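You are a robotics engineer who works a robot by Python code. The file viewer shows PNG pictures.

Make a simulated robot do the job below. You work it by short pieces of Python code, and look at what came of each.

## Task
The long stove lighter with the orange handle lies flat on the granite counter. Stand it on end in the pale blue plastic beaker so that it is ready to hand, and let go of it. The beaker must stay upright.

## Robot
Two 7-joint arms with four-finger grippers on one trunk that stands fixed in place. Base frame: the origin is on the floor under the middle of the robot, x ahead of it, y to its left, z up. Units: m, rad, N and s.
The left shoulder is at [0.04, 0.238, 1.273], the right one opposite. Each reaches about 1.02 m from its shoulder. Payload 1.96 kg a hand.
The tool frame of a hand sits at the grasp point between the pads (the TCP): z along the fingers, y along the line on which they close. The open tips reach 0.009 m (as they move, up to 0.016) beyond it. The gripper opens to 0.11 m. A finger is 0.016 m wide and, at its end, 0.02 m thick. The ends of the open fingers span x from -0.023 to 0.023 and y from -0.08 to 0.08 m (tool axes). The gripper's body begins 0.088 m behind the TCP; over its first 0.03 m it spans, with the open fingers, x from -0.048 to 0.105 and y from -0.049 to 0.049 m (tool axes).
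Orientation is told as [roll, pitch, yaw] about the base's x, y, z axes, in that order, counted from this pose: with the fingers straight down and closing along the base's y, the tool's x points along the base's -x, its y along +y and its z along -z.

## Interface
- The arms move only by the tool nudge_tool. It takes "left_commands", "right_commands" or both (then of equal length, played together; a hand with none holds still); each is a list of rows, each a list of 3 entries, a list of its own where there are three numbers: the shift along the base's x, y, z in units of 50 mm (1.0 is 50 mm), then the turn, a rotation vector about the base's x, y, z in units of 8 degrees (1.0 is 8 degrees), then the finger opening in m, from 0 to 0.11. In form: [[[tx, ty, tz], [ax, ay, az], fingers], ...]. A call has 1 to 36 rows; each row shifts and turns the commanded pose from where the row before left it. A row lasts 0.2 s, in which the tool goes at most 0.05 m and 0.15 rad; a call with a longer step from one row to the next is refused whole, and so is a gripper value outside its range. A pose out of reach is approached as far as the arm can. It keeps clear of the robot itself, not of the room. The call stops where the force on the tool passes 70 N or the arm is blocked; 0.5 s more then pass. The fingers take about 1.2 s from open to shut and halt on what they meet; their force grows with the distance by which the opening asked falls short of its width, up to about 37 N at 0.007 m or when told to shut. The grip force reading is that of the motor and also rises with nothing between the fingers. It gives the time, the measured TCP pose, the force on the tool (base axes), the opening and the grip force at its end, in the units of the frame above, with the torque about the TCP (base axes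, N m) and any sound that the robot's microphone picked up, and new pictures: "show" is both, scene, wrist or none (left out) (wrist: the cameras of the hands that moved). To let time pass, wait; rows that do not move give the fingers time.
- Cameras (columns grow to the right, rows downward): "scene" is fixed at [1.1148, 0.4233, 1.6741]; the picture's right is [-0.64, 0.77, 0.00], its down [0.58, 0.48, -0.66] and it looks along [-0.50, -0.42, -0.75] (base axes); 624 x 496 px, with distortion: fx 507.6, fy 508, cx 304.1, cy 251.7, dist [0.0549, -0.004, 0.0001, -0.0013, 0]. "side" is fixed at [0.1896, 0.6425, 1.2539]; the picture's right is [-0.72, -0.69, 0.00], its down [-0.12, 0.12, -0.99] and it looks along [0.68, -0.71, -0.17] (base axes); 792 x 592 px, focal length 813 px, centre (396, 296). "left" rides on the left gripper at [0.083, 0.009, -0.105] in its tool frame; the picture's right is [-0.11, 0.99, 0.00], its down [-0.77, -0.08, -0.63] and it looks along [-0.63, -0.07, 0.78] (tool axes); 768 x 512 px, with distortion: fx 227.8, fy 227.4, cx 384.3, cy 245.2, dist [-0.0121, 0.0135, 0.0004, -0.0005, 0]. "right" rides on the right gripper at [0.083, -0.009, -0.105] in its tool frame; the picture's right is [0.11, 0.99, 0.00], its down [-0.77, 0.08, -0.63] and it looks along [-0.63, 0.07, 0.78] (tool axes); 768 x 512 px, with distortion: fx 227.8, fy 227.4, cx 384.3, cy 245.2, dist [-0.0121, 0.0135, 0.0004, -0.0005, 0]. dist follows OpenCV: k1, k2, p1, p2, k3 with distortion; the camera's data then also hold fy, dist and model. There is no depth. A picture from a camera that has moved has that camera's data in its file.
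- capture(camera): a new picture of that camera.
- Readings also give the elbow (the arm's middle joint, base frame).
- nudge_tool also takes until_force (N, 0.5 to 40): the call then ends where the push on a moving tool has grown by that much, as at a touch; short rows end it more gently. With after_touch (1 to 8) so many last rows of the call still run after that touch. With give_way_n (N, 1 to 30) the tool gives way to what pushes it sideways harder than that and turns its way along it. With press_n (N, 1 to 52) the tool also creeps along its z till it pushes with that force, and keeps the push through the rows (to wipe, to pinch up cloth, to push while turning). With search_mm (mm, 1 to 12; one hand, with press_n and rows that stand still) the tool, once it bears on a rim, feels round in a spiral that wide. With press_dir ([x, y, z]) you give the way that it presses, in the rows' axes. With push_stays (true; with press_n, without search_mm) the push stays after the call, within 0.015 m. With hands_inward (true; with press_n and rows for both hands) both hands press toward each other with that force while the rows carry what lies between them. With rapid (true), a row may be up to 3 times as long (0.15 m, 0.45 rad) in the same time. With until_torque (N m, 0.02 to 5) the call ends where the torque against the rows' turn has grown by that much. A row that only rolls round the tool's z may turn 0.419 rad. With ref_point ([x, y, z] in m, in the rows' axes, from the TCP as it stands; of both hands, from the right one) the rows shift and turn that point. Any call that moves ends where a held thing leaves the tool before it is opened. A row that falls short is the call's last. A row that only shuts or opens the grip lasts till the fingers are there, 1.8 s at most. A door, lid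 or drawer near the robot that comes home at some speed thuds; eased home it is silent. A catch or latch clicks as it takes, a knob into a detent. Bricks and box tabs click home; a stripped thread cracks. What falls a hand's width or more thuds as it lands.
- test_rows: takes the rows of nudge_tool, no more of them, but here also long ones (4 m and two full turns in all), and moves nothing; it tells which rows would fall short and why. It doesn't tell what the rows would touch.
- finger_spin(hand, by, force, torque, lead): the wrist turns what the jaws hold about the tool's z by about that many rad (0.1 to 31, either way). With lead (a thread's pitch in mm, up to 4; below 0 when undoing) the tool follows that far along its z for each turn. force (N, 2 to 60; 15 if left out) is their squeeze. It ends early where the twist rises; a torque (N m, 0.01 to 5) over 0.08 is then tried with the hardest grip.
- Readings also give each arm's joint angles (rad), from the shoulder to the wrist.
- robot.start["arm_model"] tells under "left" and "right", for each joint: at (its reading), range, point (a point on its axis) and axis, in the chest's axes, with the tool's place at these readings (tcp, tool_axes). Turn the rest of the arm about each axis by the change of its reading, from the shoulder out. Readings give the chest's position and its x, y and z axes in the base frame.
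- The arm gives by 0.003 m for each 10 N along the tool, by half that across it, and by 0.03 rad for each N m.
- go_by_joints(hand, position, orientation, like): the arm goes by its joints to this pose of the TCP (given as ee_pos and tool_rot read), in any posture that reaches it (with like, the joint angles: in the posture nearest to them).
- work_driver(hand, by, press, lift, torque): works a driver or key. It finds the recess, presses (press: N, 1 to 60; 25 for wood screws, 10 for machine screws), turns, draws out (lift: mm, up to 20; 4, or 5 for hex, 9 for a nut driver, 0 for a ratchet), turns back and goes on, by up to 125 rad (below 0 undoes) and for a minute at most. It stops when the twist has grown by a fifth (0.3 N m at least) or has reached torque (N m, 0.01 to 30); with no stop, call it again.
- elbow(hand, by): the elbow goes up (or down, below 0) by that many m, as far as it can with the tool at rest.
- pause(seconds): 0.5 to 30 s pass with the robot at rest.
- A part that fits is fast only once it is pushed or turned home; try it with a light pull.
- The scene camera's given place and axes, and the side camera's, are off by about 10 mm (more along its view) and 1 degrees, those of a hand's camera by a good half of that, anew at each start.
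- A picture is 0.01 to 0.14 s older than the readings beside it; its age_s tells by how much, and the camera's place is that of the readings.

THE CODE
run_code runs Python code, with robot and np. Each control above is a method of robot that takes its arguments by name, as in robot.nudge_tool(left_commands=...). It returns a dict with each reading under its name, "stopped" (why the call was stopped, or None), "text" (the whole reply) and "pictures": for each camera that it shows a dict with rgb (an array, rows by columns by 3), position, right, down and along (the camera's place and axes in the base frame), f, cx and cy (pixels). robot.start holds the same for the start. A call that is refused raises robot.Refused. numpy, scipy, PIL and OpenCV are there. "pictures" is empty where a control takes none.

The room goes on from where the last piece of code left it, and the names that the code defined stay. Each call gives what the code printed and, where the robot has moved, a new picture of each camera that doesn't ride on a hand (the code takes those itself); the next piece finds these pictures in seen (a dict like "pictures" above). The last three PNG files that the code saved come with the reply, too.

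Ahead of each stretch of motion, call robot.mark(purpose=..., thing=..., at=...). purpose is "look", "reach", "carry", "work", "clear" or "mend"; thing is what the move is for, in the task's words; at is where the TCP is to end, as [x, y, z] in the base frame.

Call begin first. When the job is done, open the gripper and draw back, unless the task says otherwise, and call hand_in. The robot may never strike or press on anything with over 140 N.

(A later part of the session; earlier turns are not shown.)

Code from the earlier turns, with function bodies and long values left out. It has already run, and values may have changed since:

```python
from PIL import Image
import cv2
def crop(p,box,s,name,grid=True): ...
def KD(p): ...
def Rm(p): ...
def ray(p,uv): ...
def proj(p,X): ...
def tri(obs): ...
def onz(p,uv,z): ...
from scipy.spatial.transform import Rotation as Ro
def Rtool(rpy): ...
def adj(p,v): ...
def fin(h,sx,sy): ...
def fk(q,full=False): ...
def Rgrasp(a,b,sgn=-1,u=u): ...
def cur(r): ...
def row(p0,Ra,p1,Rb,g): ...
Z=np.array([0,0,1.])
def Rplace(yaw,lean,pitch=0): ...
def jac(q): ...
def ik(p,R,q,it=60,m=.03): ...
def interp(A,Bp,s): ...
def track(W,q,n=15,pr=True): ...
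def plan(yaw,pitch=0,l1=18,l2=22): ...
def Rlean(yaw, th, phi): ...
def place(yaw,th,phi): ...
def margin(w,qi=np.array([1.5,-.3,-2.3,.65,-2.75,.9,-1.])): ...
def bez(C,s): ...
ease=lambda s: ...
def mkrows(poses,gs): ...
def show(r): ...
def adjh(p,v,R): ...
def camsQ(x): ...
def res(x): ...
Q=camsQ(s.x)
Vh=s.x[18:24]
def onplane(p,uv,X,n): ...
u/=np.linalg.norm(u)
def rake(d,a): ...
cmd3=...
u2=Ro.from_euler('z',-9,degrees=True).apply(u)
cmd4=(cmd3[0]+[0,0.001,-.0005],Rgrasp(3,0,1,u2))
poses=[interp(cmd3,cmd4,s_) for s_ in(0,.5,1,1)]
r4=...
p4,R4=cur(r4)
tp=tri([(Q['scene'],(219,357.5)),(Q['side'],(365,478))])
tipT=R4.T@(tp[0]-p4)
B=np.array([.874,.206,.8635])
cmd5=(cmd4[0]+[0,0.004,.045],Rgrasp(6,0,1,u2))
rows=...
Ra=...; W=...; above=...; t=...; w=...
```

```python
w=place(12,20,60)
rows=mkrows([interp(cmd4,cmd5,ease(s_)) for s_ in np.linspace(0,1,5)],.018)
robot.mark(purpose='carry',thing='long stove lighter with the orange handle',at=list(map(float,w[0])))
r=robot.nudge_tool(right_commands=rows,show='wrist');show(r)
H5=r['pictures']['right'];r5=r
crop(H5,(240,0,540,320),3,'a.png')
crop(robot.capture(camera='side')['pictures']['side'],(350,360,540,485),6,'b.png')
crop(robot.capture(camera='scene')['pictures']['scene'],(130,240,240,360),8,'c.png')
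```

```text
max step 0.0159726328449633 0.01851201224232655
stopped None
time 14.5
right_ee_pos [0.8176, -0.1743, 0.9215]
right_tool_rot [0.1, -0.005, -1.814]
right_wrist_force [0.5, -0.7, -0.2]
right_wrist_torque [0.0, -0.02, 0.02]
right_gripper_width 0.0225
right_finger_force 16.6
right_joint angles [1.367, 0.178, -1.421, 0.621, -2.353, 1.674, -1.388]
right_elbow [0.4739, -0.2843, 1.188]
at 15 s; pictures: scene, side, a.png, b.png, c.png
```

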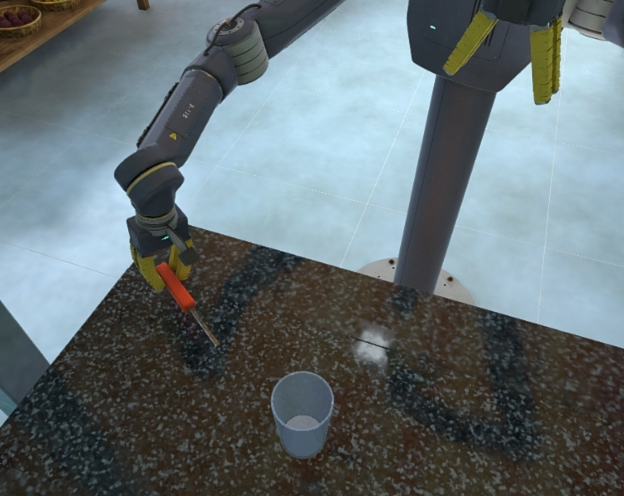

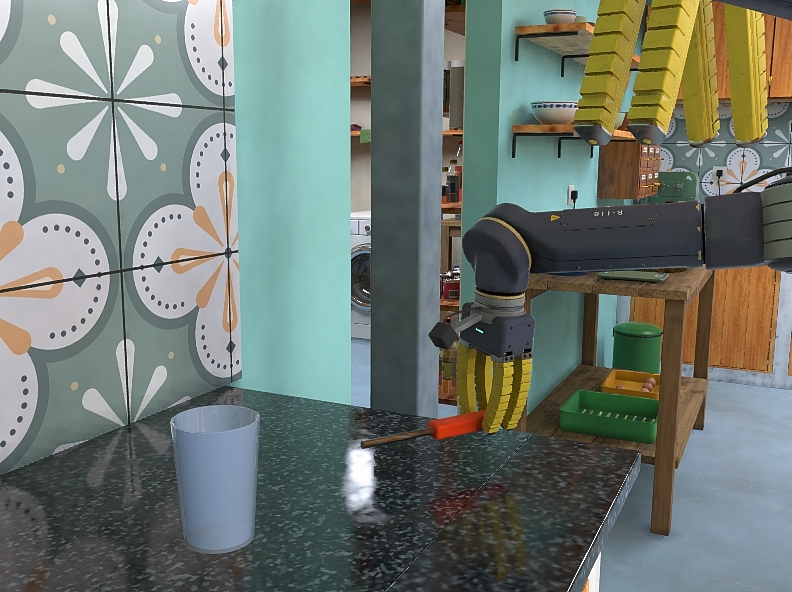

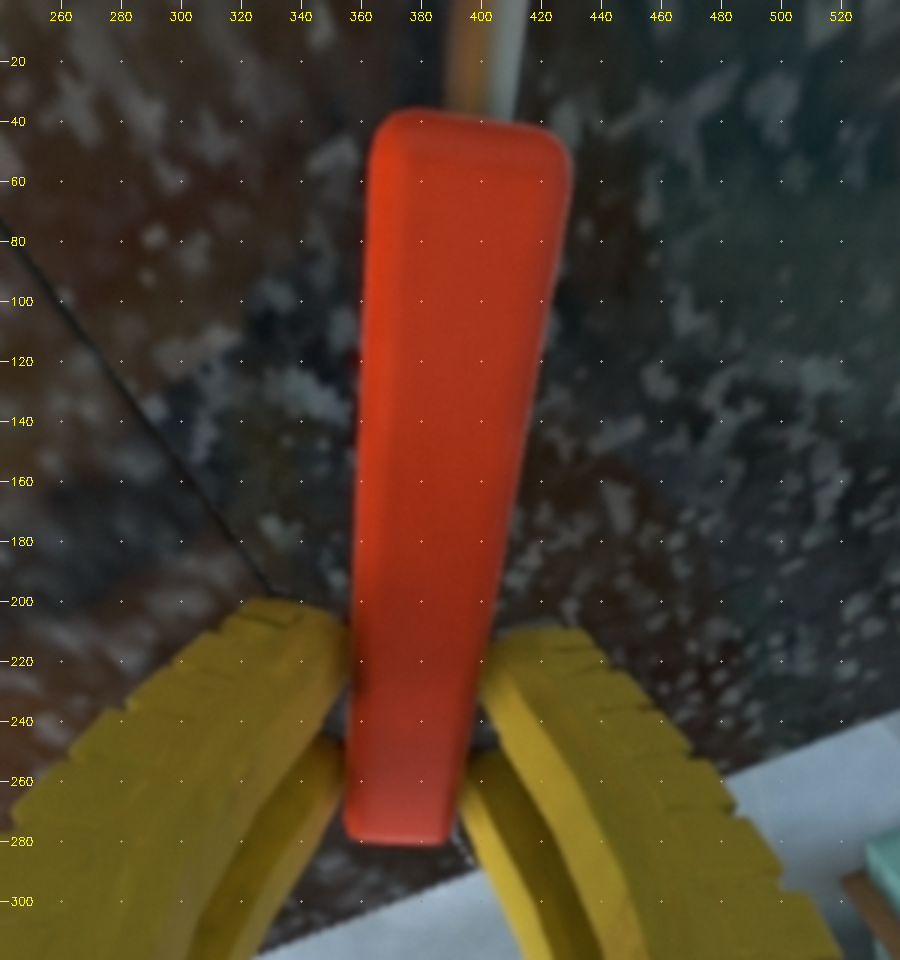

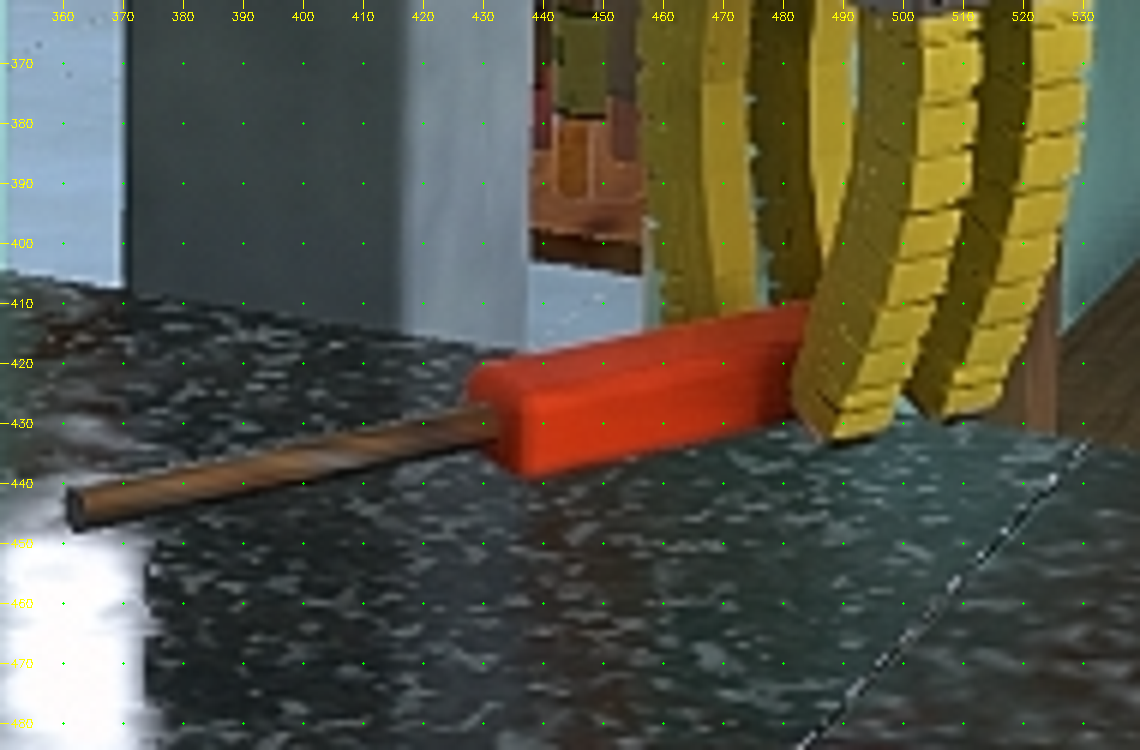

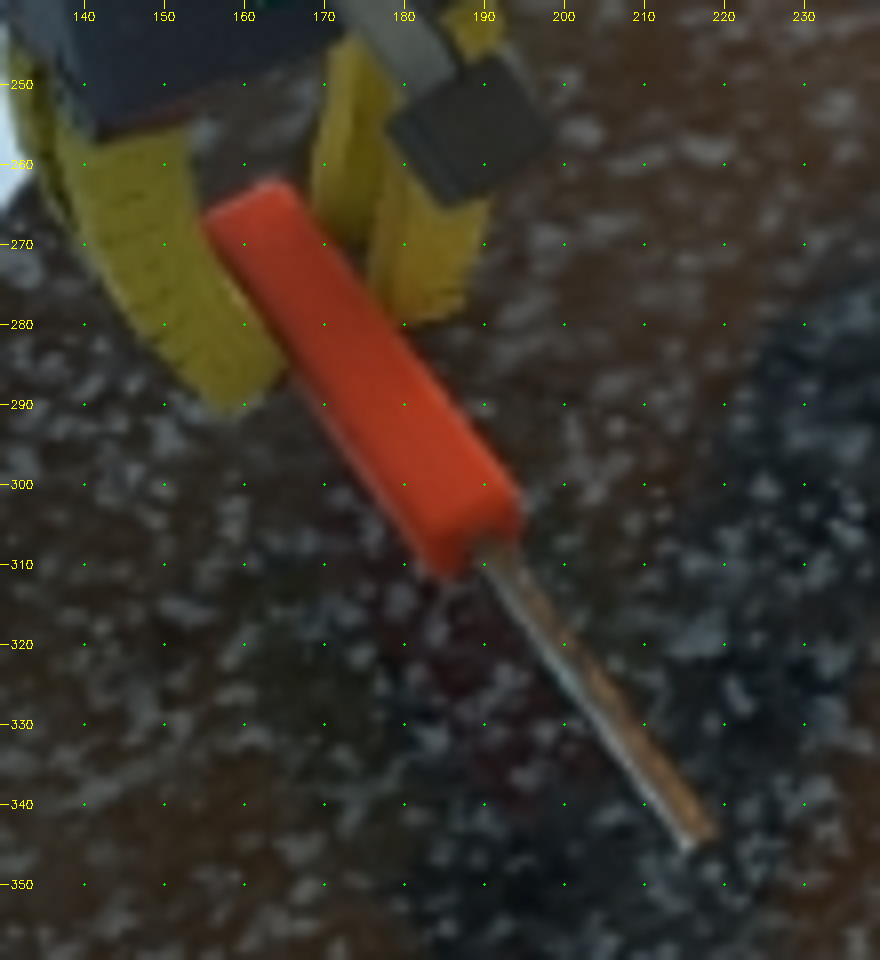

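```python
p5,R5=cur(r5)
tp=tri([(Q['scene'],(217.5,345.3)),(Q['side'],(362,444.3))]);print(tp,R5.T@(tp[0]-p5))
nk=tri([(Q['scene'],(190.5,308)),(Q['side'],(431.5,430))]);print(nk,R5.T@(nk[0]-p5))
tipT=np.array([.189,.0005,.004])
def place(yaw,th,phi,rr=.029):
    R,d=Rlean(yaw,th,phi);tip=B+.006*Z+d*(rr-.123*np.tan(np.radians(th)))
    return tip-R@tipT,R
def carry(Ra,N=20):
    t0=cmd5[0]+cmd5[1]@tipT;t1=B+.150*Z
    C=[t0,t0+[0,0,.11],t1+[-.005,-.07,.04],t1];ps=[]
    for s_ in np.linspace(0,1,N+1):
        e=ease(s_);R=interp(cmd5,(t1,Ra),e)[1];ps.append((bez(C,e)-R@tipT,R))
    return ps
for yaw,th,phi in((16,17,72),(18,17,75),(14,18,68),(20,16,80)):
    w=place(yaw,th,phi,.032);Ra=w[1];ps=carry(Ra)
    Rr=Rlean(yaw-12,th+8,phi)[0]
    allp=ps+[interp(ps[-1],w,s_) for s_ in np.linspace(0,1,7)[1:]]+[(w[0]-.025*Ra[:,2],Ra),(w[0]-.1*Ra[:,2]+[0,-.04,.04],Rr)]
    print(yaw,th,phi,robot.test_rows(right_commands=mkrows(allp,.018))['text'])
ps=carry(Rlean(16,17,72)[0]);mkrows(ps,.018)
q=np.array(r5['right_joint angles'])
for p_,R_ in ps:
    q,e,el=ik(p_,R_,q);t_=p_+R_@tipT;print(p_.round(3),t_.round(3),np.linalg.norm((t_-B)[:2]).round(3),q.round(2))
```

```text
(array([0.8631, 0.0094, 0.9179]), array([0.0004, 0.0004])) [ 0.1893 -0.0003  0.0027]
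(array([ 0.8388, -0.0862,  0.9174]), array([0.0012, 0.0012])) [ 0.0907 -0.001   0.0036]
max step 0.1102537893269136 0.25157321789565823
16 17 72 every row is in reach
max step 0.11117690761268613 0.2515732178956581
18 17 75 every row is in reach
max step 0.10969739516468534 0.25157321789565823
14 18 68 every row is in reach
max step 0.1116515644727027 0.25157321789565823
20 16 80 every row is in reach
max step 0.045230581850223744 0.17168393808403204
[ 0.818 -0.176  0.921] [0.864 0.008 0.917] 0.199 [ 1.37  0.18 -1.42  0.62 -2.35  1.67 -1.39]
[ 0.82  -0.176  0.924] [0.864 0.008 0.919] 0.199 [ 1.37  0.18 -1.42  0.62 -2.36  1.67 -1.39]
[ 0.825 -0.177  0.933] [0.864 0.008 0.925] 0.198 [ 1.38  0.18 -1.43  0.62 -2.36  1.66 -1.41]
[ 0.834 -0.178  0.947] [0.864 0.009 0.935] 0.198 [ 1.4   0.17 -1.44  0.63 -2.38  1.65 -1.45]
[ 0.846 -0.176  0.966] [0.864 0.011 0.947] 0.195 [ 1.43  0.16 -1.46  0.63 -2.4   1.63 -1.49]
[ 0.86  -0.172  0.989] [0.865 0.015 0.96 ] 0.191 [ 1.46  0.15 -1.48  0.63 -2.42  1.6  -1.54]
[ 0.877 -0.162  1.015] [0.865 0.022 0.975] 0.184 [ 1.49  0.13 -1.5   0.62 -2.44  1.56 -1.6 ]
[ 0.894 -0.146  1.043] [0.865 0.032 0.989] 0.174 [ 1.52  0.1  -1.52  0.62 -2.47  1.51 -1.65]
[ 0.91  -0.124  1.072] [0.866 0.046 1.002] 0.16 [ 1.55  0.06 -1.54  0.61 -2.5   1.45 -1.71]
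[ 0.925 -0.095  1.1  ] [0.866 0.062 1.013] 0.144 [ 1.57  0.02 -1.55  0.6  -2.53  1.38 -1.76]
[ 0.937 -0.061  1.126] [0.867 0.081 1.022] 0.126 [ 1.59 -0.03 -1.56  0.58 -2.56  1.3  -1.82]
[ 0.945 -0.022  1.149] [0.868 0.1   1.028] 0.106 [ 1.6  -0.07 -1.58  0.57 -2.59  1.21 -1.86]
[0.95  0.018 1.167] [0.869 0.12  1.031] 0.086 [ 1.61 -0.12 -1.59  0.56 -2.61  1.12 -1.9 ]
[0.951 0.057 1.181] [0.87  0.139 1.031] 0.067 [ 1.61 -0.16 -1.6   0.55 -2.64  1.02 -1.94]
[0.949 0.094 1.19 ] [0.871 0.157 1.03 ] 0.049 [ 1.61 -0.19 -1.61  0.54 -2.67  0.94 -1.97]
[0.945 0.127 1.195] [0.872 0.172 1.027] 0.034 [ 1.6  -0.22 -1.62  0.54 -2.69  0.86 -1.99]
[0.939 0.154 1.197] [0.873 0.185 1.023] 0.022 [ 1.59 -0.24 -1.63  0.54 -2.71  0.79 -2.  ]
[0.934 0.175 1.197] [0.873 0.194 1.019] 0.012 [ 1.58 -0.25 -1.64  0.54 -2.73  0.73 -2.01]
[0.93  0.19  1.197] [0.874 0.201 1.016] 0.005 [ 1.58 -0.26 -1.65  0.54 -2.75  0.69 -2.02]
[0.927 0.199 1.196] [0.874 0.205 1.014] 0.001 [ 1.57 -0.27 -1.66  0.55 -2.76  0.67 -2.02]
[0.926 0.202 1.195] [0.874 0.206 1.014] 0.0 [ 1.57 -0.27 -1.66  0.55 -2.77  0.66 -2.02]
at 15 s; pictures: scene, side
```

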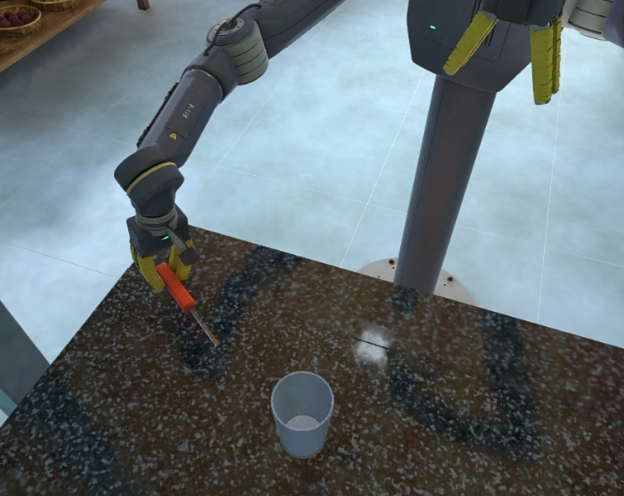

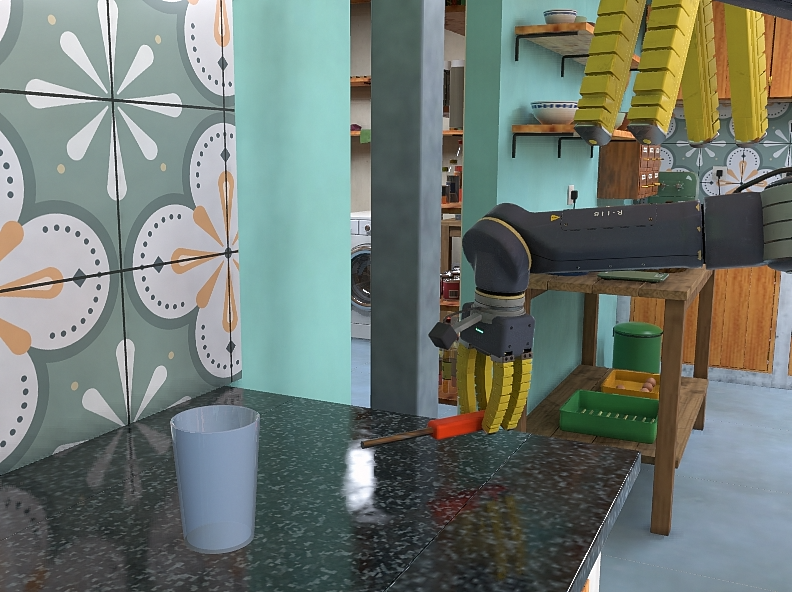

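```python
YAW,TH,PHI=18,17,75
w=place(YAW,TH,PHI);Ra,dl=Rlean(YAW,TH,PHI)
ps=carry(Ra,24);rows=mkrows(ps,.018)
t=robot.test_rows(right_commands=rows)['text'];print(t)
if 'every row' in t:
    robot.mark(purpose='carry',thing='long stove lighter with the orange handle',at=list(map(float,w[0])))
    r=robot.nudge_tool(right_commands=rows,show='wrist');show(r)
    H6=r['pictures']['right'];r6=r;cmd6=ps[-1];print(cmd6[0])
    p6,R6=cur(r6);t6=p6+R6@tipT;print(t6,proj(Q['side'],t6),proj(Q['scene'],t6),proj(Q['left'],t6))
    C6={c:robot.capture(camera=c)['pictures'][c] for c in('side','scene','left')}
    crop(H6,(240,0,540,320),3,'a.png')
    crop(C6['side'],(140,270,290,450),5,'b.png')
    crop(C6['scene'],(240,350,350,470),8,'c.png')
```

```text
max step 0.03819100377779949 0.1455293645307721
every row is in reach
stopped None
time 19.7
right_ee_pos [0.9258, 0.2073, 1.1945]
right_tool_rot [0.265, -1.276, 0.049]
right_wrist_force [0.4, -0.1, -0.2]
right_wrist_torque [-0.01, -0.01, -0.01]
right_gripper_width 0.0225
right_finger_force 17.1
right_joint angles [1.607, -0.278, -1.787, 0.536, -2.632, 0.585, -1.998]
right_elbow [0.4578, -0.085, 1.2833]
[0.9257 0.2072 1.1953]
[0.8744 0.2063 1.0126] [[213.2135 400.0548]] [[301.3476 394.0703]] [[400.1975 316.767 ]]
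at 20 s; pictures: scene, side, a.png, b.png, c.png
```

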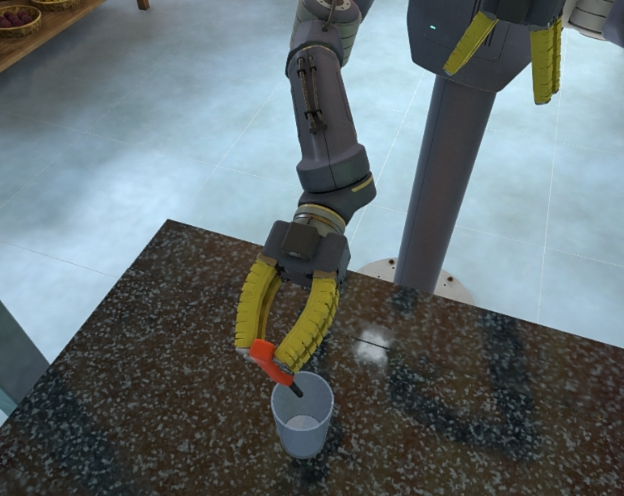

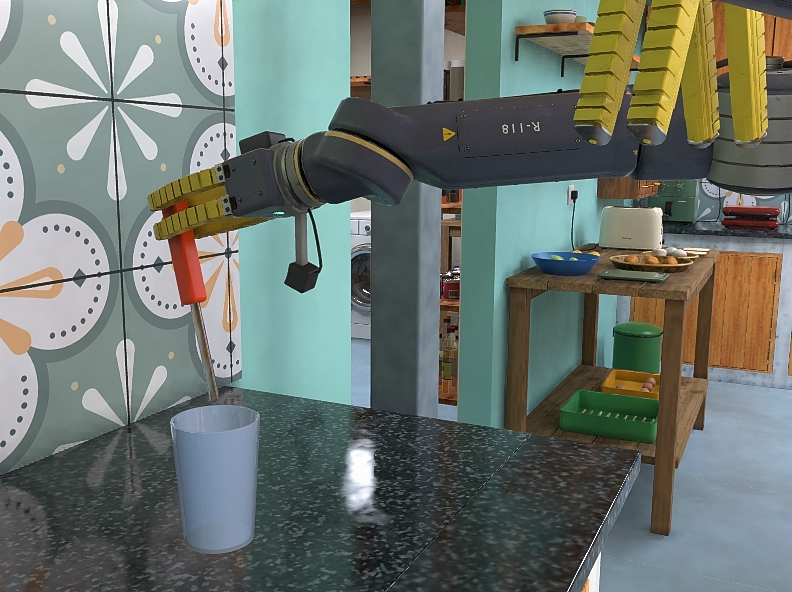

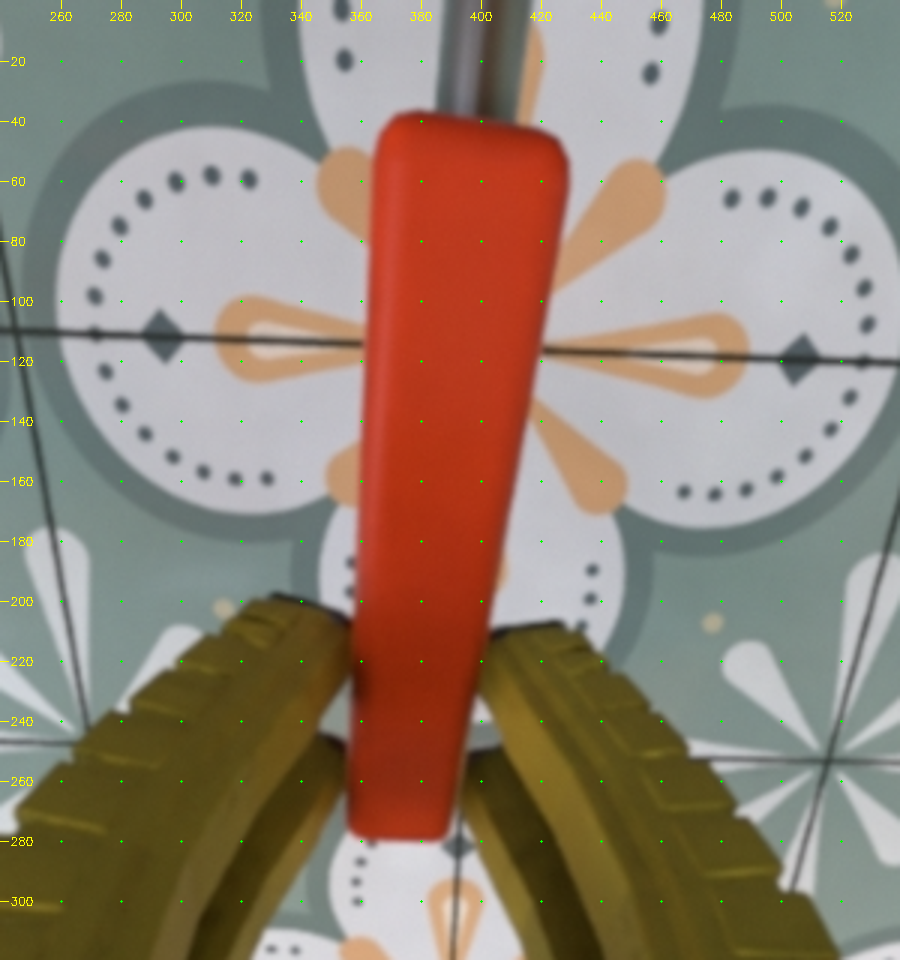

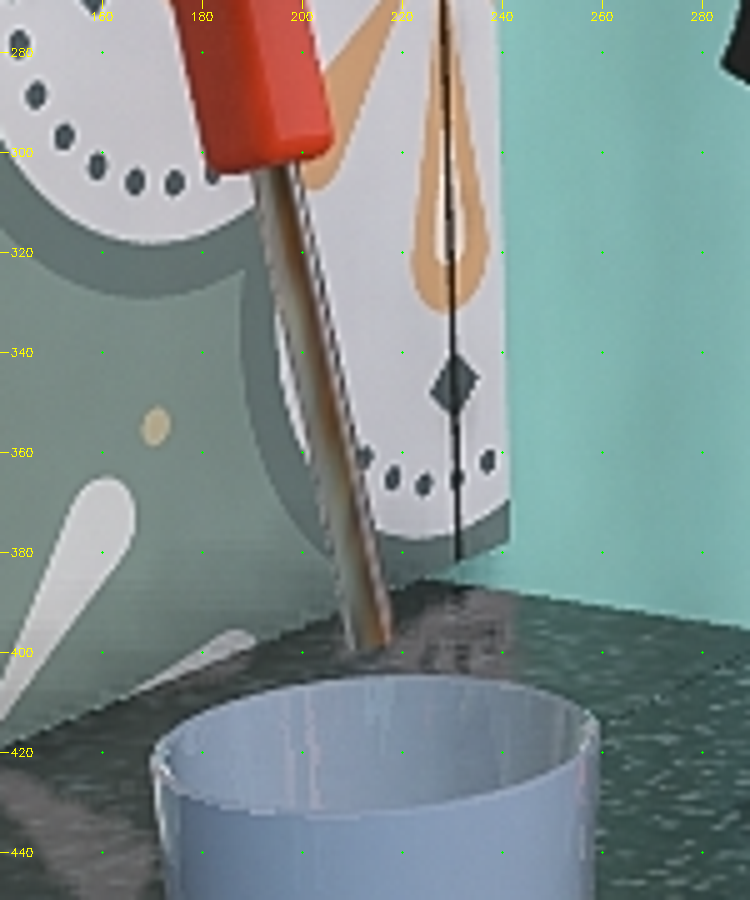

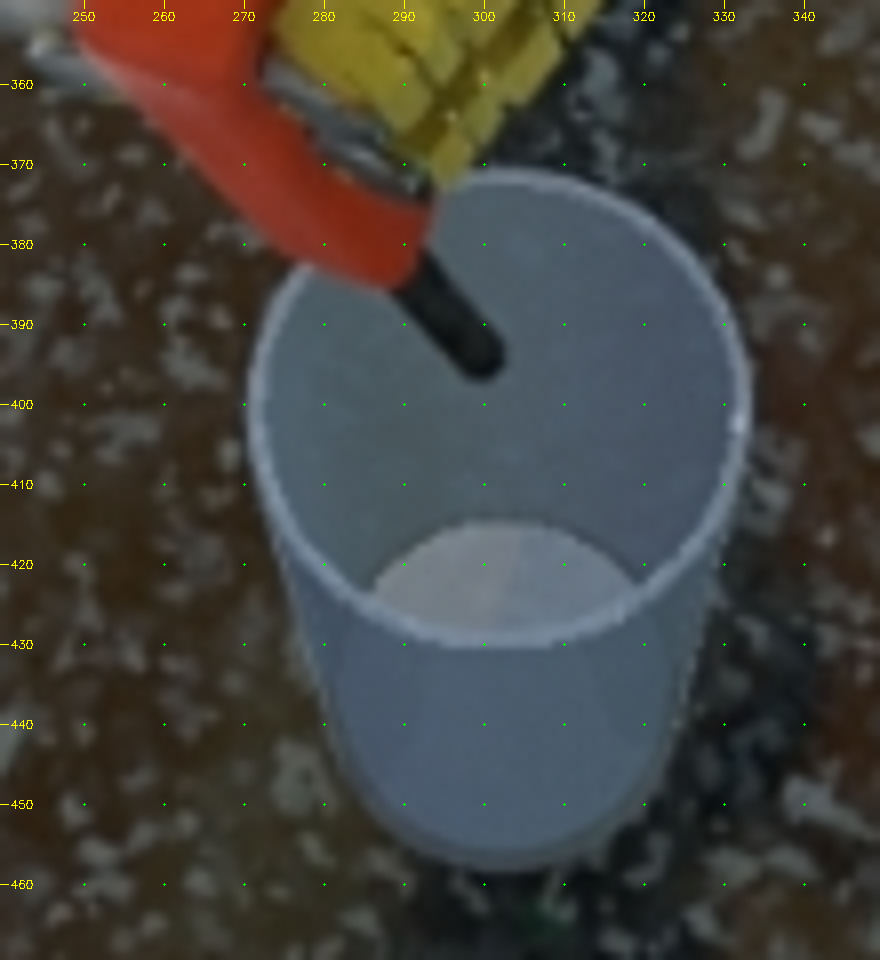

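```python
tm=tri([(Q['scene'],(299.6,394)),(Q['side'],(213.7,399))]);rm=tri([(Q['scene'],(302,400.2)),(Q['side'],(214.9,418.6))]);print(tm,rm,tm[0]-t6)
off=tm[0]-t6
B=np.r_[rm[0][:2],.8635]
tip7=B+.015*Z+dl*(.024-.114*np.tan(np.radians(TH)))
cmd7=(tip7-Ra@tipT-off*[1,1,0],Ra);print(tip7,cmd7[0])
rows=mkrows([interp(cmd6,cmd7,ease(s_)) for s_ in np.linspace(0,1,13)],.018)
t=robot.test_rows(right_commands=rows)['text'];print(t)
if 'every row' in t:
    robot.mark(purpose='carry',thing='long stove lighter with the orange handle',at=list(map(float,w[0])))
    r=robot.nudge_tool(right_commands=rows,show='wrist');show(r)
    H7=r['pictures']['right'];r7=r
    p7,R7=cur(r7);t7=p7+R7@tipT;print(t7+off)
    C7={c:robot.capture(camera=c)['pictures'][c] for c in('side','scene','left')}
    crop(H7,(130,0,680,320),2,'a.png')
    crop(C7['side'],(140,340,340,570),4,'b.png')
    crop(C7['scene'],(240,350,350,470),8,'c.png')
```

```text
(array([0.8761, 0.2046, 1.013 ]), array([0., 0.])) (array([0.8736, 0.2062, 0.9928]), array([0.0005, 0.0005])) [ 0.0017 -0.0017  0.0004]
[0.8628 0.2056 0.8785] [0.9128 0.2086 1.0603]
max step 0.01755099344182322 5.72605944932516e-17
every row is in reach
stopped None
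time 22.5
right_ee_pos [0.9145, 0.2097, 1.059]
right_tool_rot [0.266, -1.275, 0.05]
right_wrist_force [-0.2, 0.3, -0.5]
right_wrist_torque [-0.03, -0.03, 0.0]
right_gripper_width 0.0225
right_finger_force 17.3
right_joint angles [1.449, -0.323, -2.011, 0.466, -2.88, 0.492, -1.564]
right_elbow [0.4445, -0.0704, 1.2104]
[0.8647 0.2069 0.8776]
at 22 s; pictures: scene, side, a.png, b.png, c.png
```

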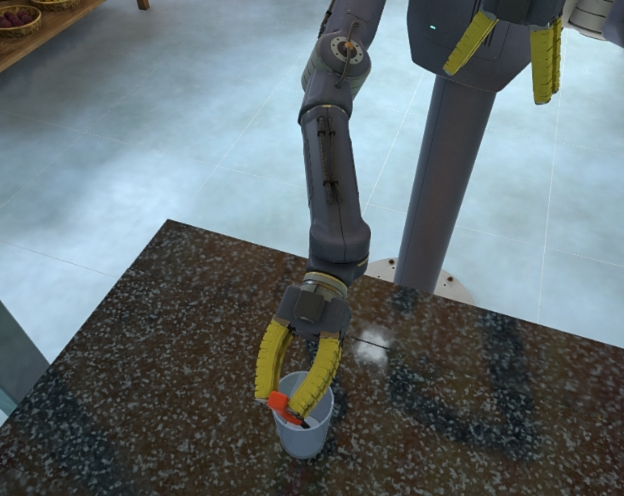

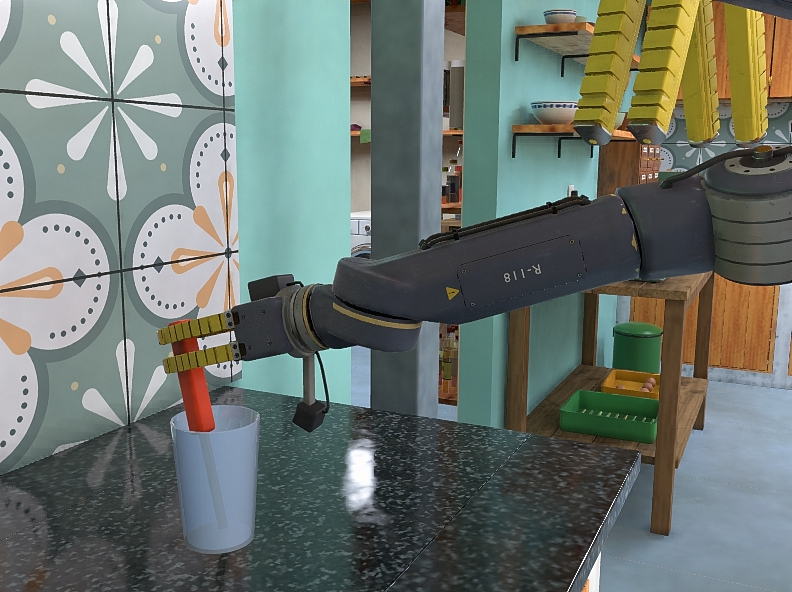

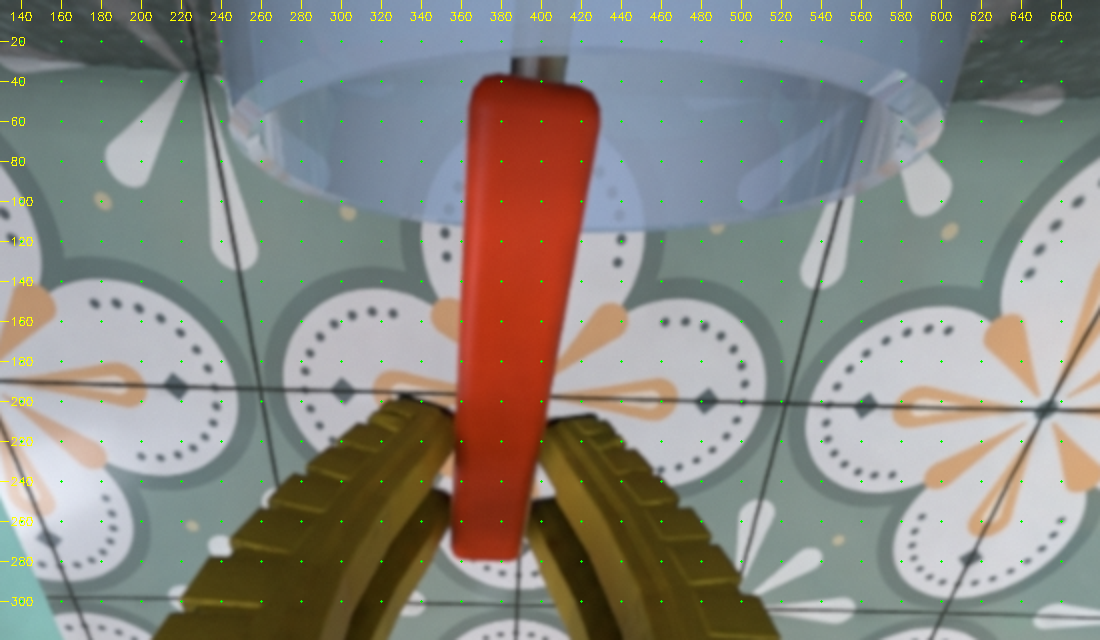

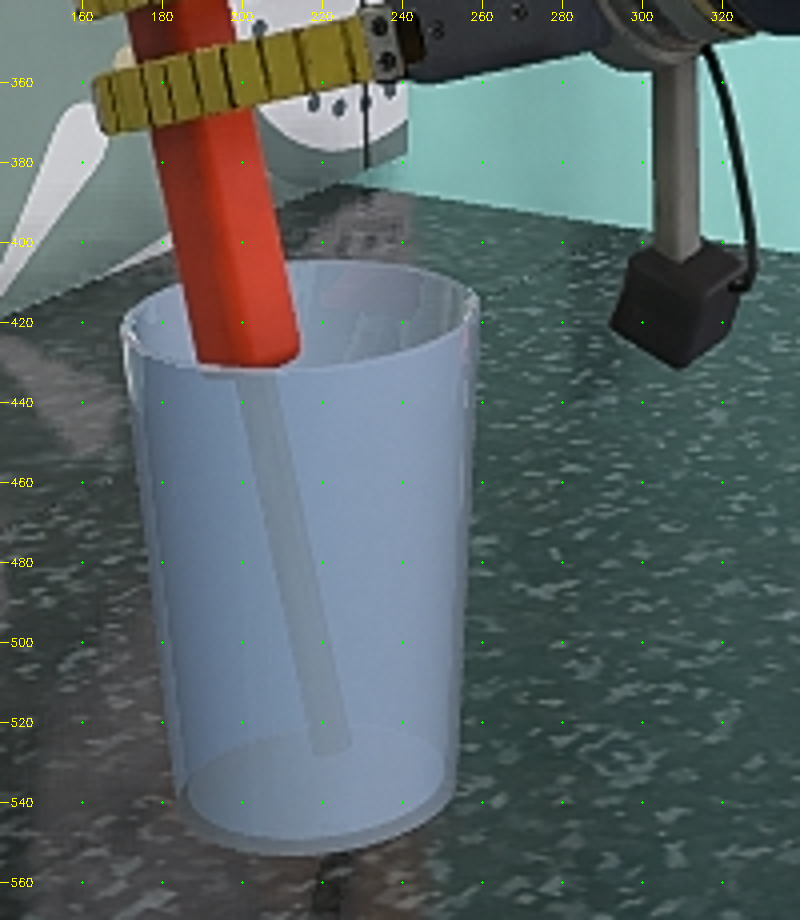

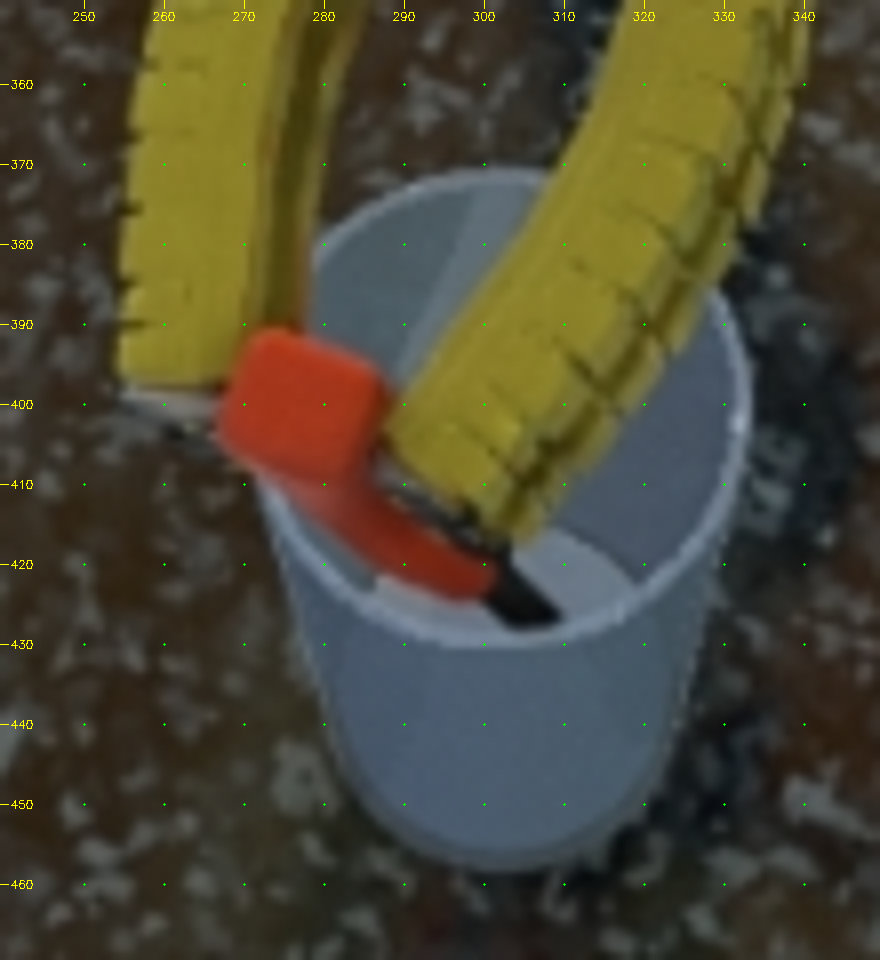

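```python
def sect(x,wy=.0235,wz=.020,rc=.004):
    o=[]
    for k,(sy,sz) in enumerate([(1,1),(-1,1),(-1,-1),(1,-1)]):
        for a in np.linspace(0,np.pi/2,5)+k*np.pi/2:
            o.append([x,tipT[1]+sy*(wy/2-rc)+rc*np.cos(a),tipT[2]+sz*(wz/2-rc)+rc*np.sin(a)])
    return np.array(o)
def circ(c,r_): a=np.linspace(0,2*np.pi,60);return c+r_*np.c_[np.cos(a),np.sin(a),0*a]
def over(img,cam,box,s,name,curves):
    a=np.array(Image.fromarray(img['rgb']).crop(box).resize(((box[2]-box[0])*s,(box[3]-box[1])*s),Image.BICUBIC))
    for c in curves:
        uv=(proj(cam,c)+.5-box[:2])*s;cv2.polylines(a,[uv.round().astype(np.int32)],True,(0,255,0),1)
    Image.fromarray(a).save(name)
RIM=rm[0]
def model(p,R,o):
    W_=lambda X:X@R.T+p+o
    S=W_(sect(.06));S=S+np.outer((RIM[2]-S[:,2])/R[2,0],R[:,0])
    return [W_(sect(-.030)),W_(sect(.088)),S,W_(np.array([tipT,tipT-[.1,0,0]])),circ(RIM,.0418),circ(B+.003*Z,.033)],S
cv,S=model(p7,R7,off);print('max r',np.linalg.norm((S-RIM)[:,:2],axis=1).max(),S.mean(0)-RIM)
over(C7['scene'],Q['scene'],(255,360,345,465),9,'a.png',cv)
over(C7['side'],Q['side'],(150,310,280,565),4,'b.png',cv)
for uv in[(302,371.8),(302,428.2),(272.4,400),(331.5,400),(302,370.3),(302,430.4),(270.4,400),(333.4,400)]:print(np.linalg.norm(onz(Q['scene'],uv,RIM[2])-RIM).round(4),end=' ')
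Hq=adjh(H7,Vh,R7)
cv2_,_=model(p7,R7,0*off);cv2_[4]=circ(RIM-off,.0418);cv2_[5]=circ(RIM-off,.0445)
over(H7,Hq,(200,0,640,300),3,'c.png',cv2_[:3]+cv2_[4:])
```

```text
max r 0.0389049980540561 [0.0261 0.0025 0.    ]
0.0435 0.0406 0.0418 0.0421 0.0459 0.0436 0.0446 0.0448
at 22 s; pictures: a.png, b.png, c.png
```

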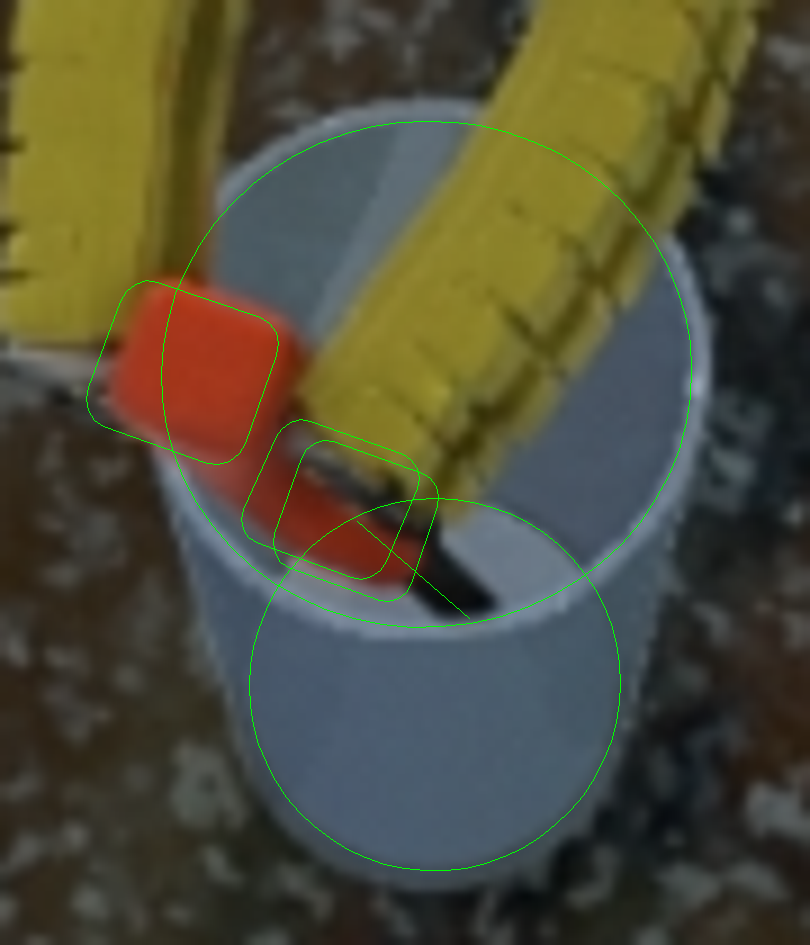

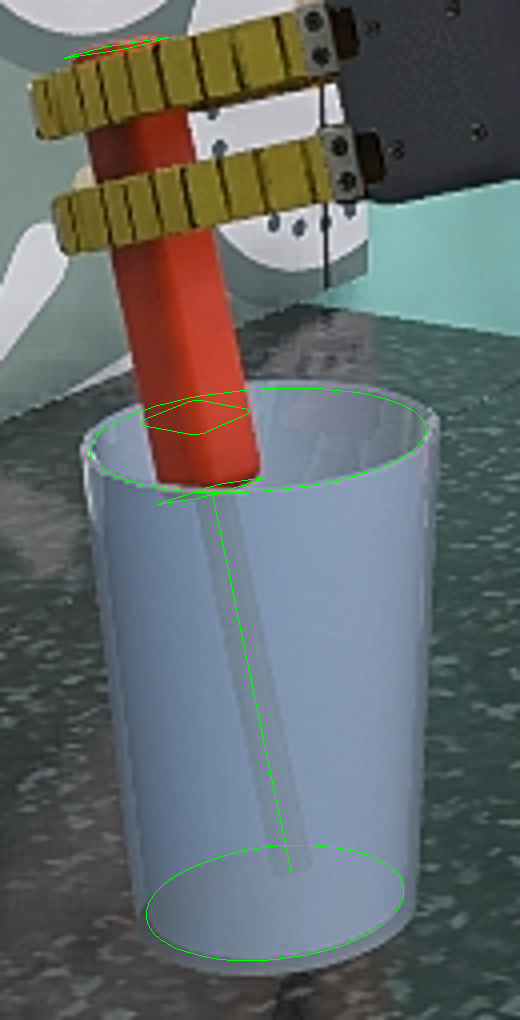

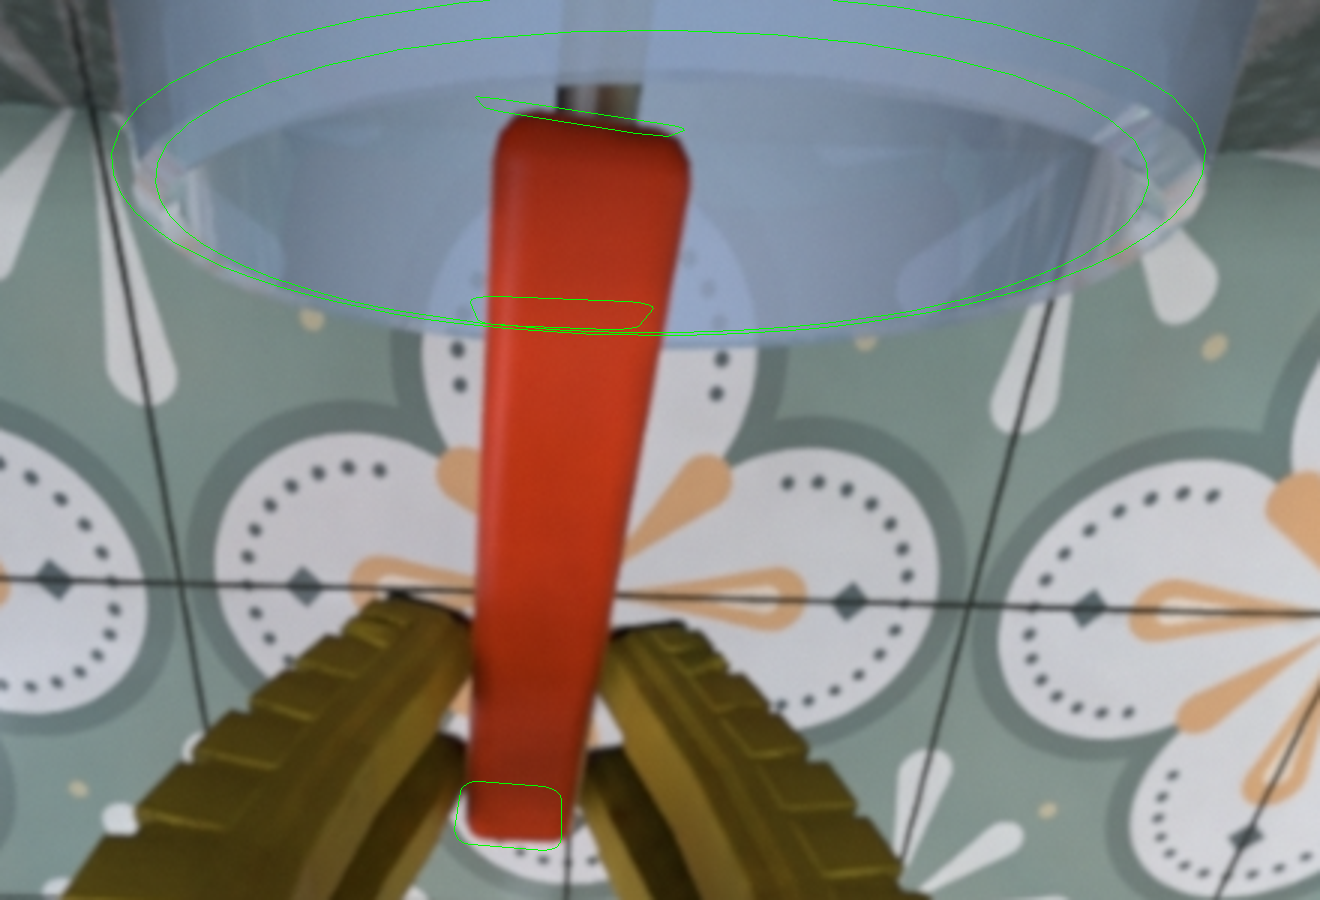

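```python
steps=[2,2,2,1.5,1,1,.8,.8,.8,.8,.8]
rows=[[[0,0,-d/50],[0,0,0],.018] for d in steps]
t=robot.test_rows(right_commands=rows)['text'];print(t)
if 'every row' in t:
    robot.mark(purpose='carry',thing='long stove lighter with the orange handle',at=list(map(float,p7-.01*Z)))
    r=robot.nudge_tool(right_commands=rows,until_force=2,show='wrist');show(r)
    H8=r['pictures']['right'];r8=r
    p8,R8=cur(r8);print(p8+R8@tipT+off)
    cv,S=model(p8,R8,off);print('max r',np.linalg.norm((S-RIM)[:,:2],axis=1).max(),S.mean(0)-RIM)
    C8={c:robot.capture(camera=c)['pictures'][c] for c in('side','scene','left')}
    crop(H8,(130,0,680,320),2,'a.png')
    crop(C8['side'],(140,340,340,570),4,'b.png')
    crop(C8['scene'],(240,350,350,470),8,'c.png')
```

```text
every row is in reach
stopped stopped in row 8 (right hand): the force on the tool changed by as much as was asked; the commanded pose now lies on the row's line, as far along as the tool got
time 24.6
right_ee_pos [0.9127, 0.2087, 1.0501]
right_tool_rot [0.268, -1.275, 0.049]
right_wrist_force [0.7, 0.3, -0.3]
right_wrist_torque [0.05, 0.04, -0.04]
right_gripper_width 0.0225
right_finger_force 17.2
right_joint angles [1.445, -0.33, -2.072, 0.457, -2.878, 0.482, -1.501]
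right_elbow [0.4456, -0.0644, 1.205]
[0.8628 0.206  0.8687]
max r 0.039891912373203414 [0.027  0.0016 0.    ]
at 25 s; pictures: scene, side, a.png, b.png, c.png
```

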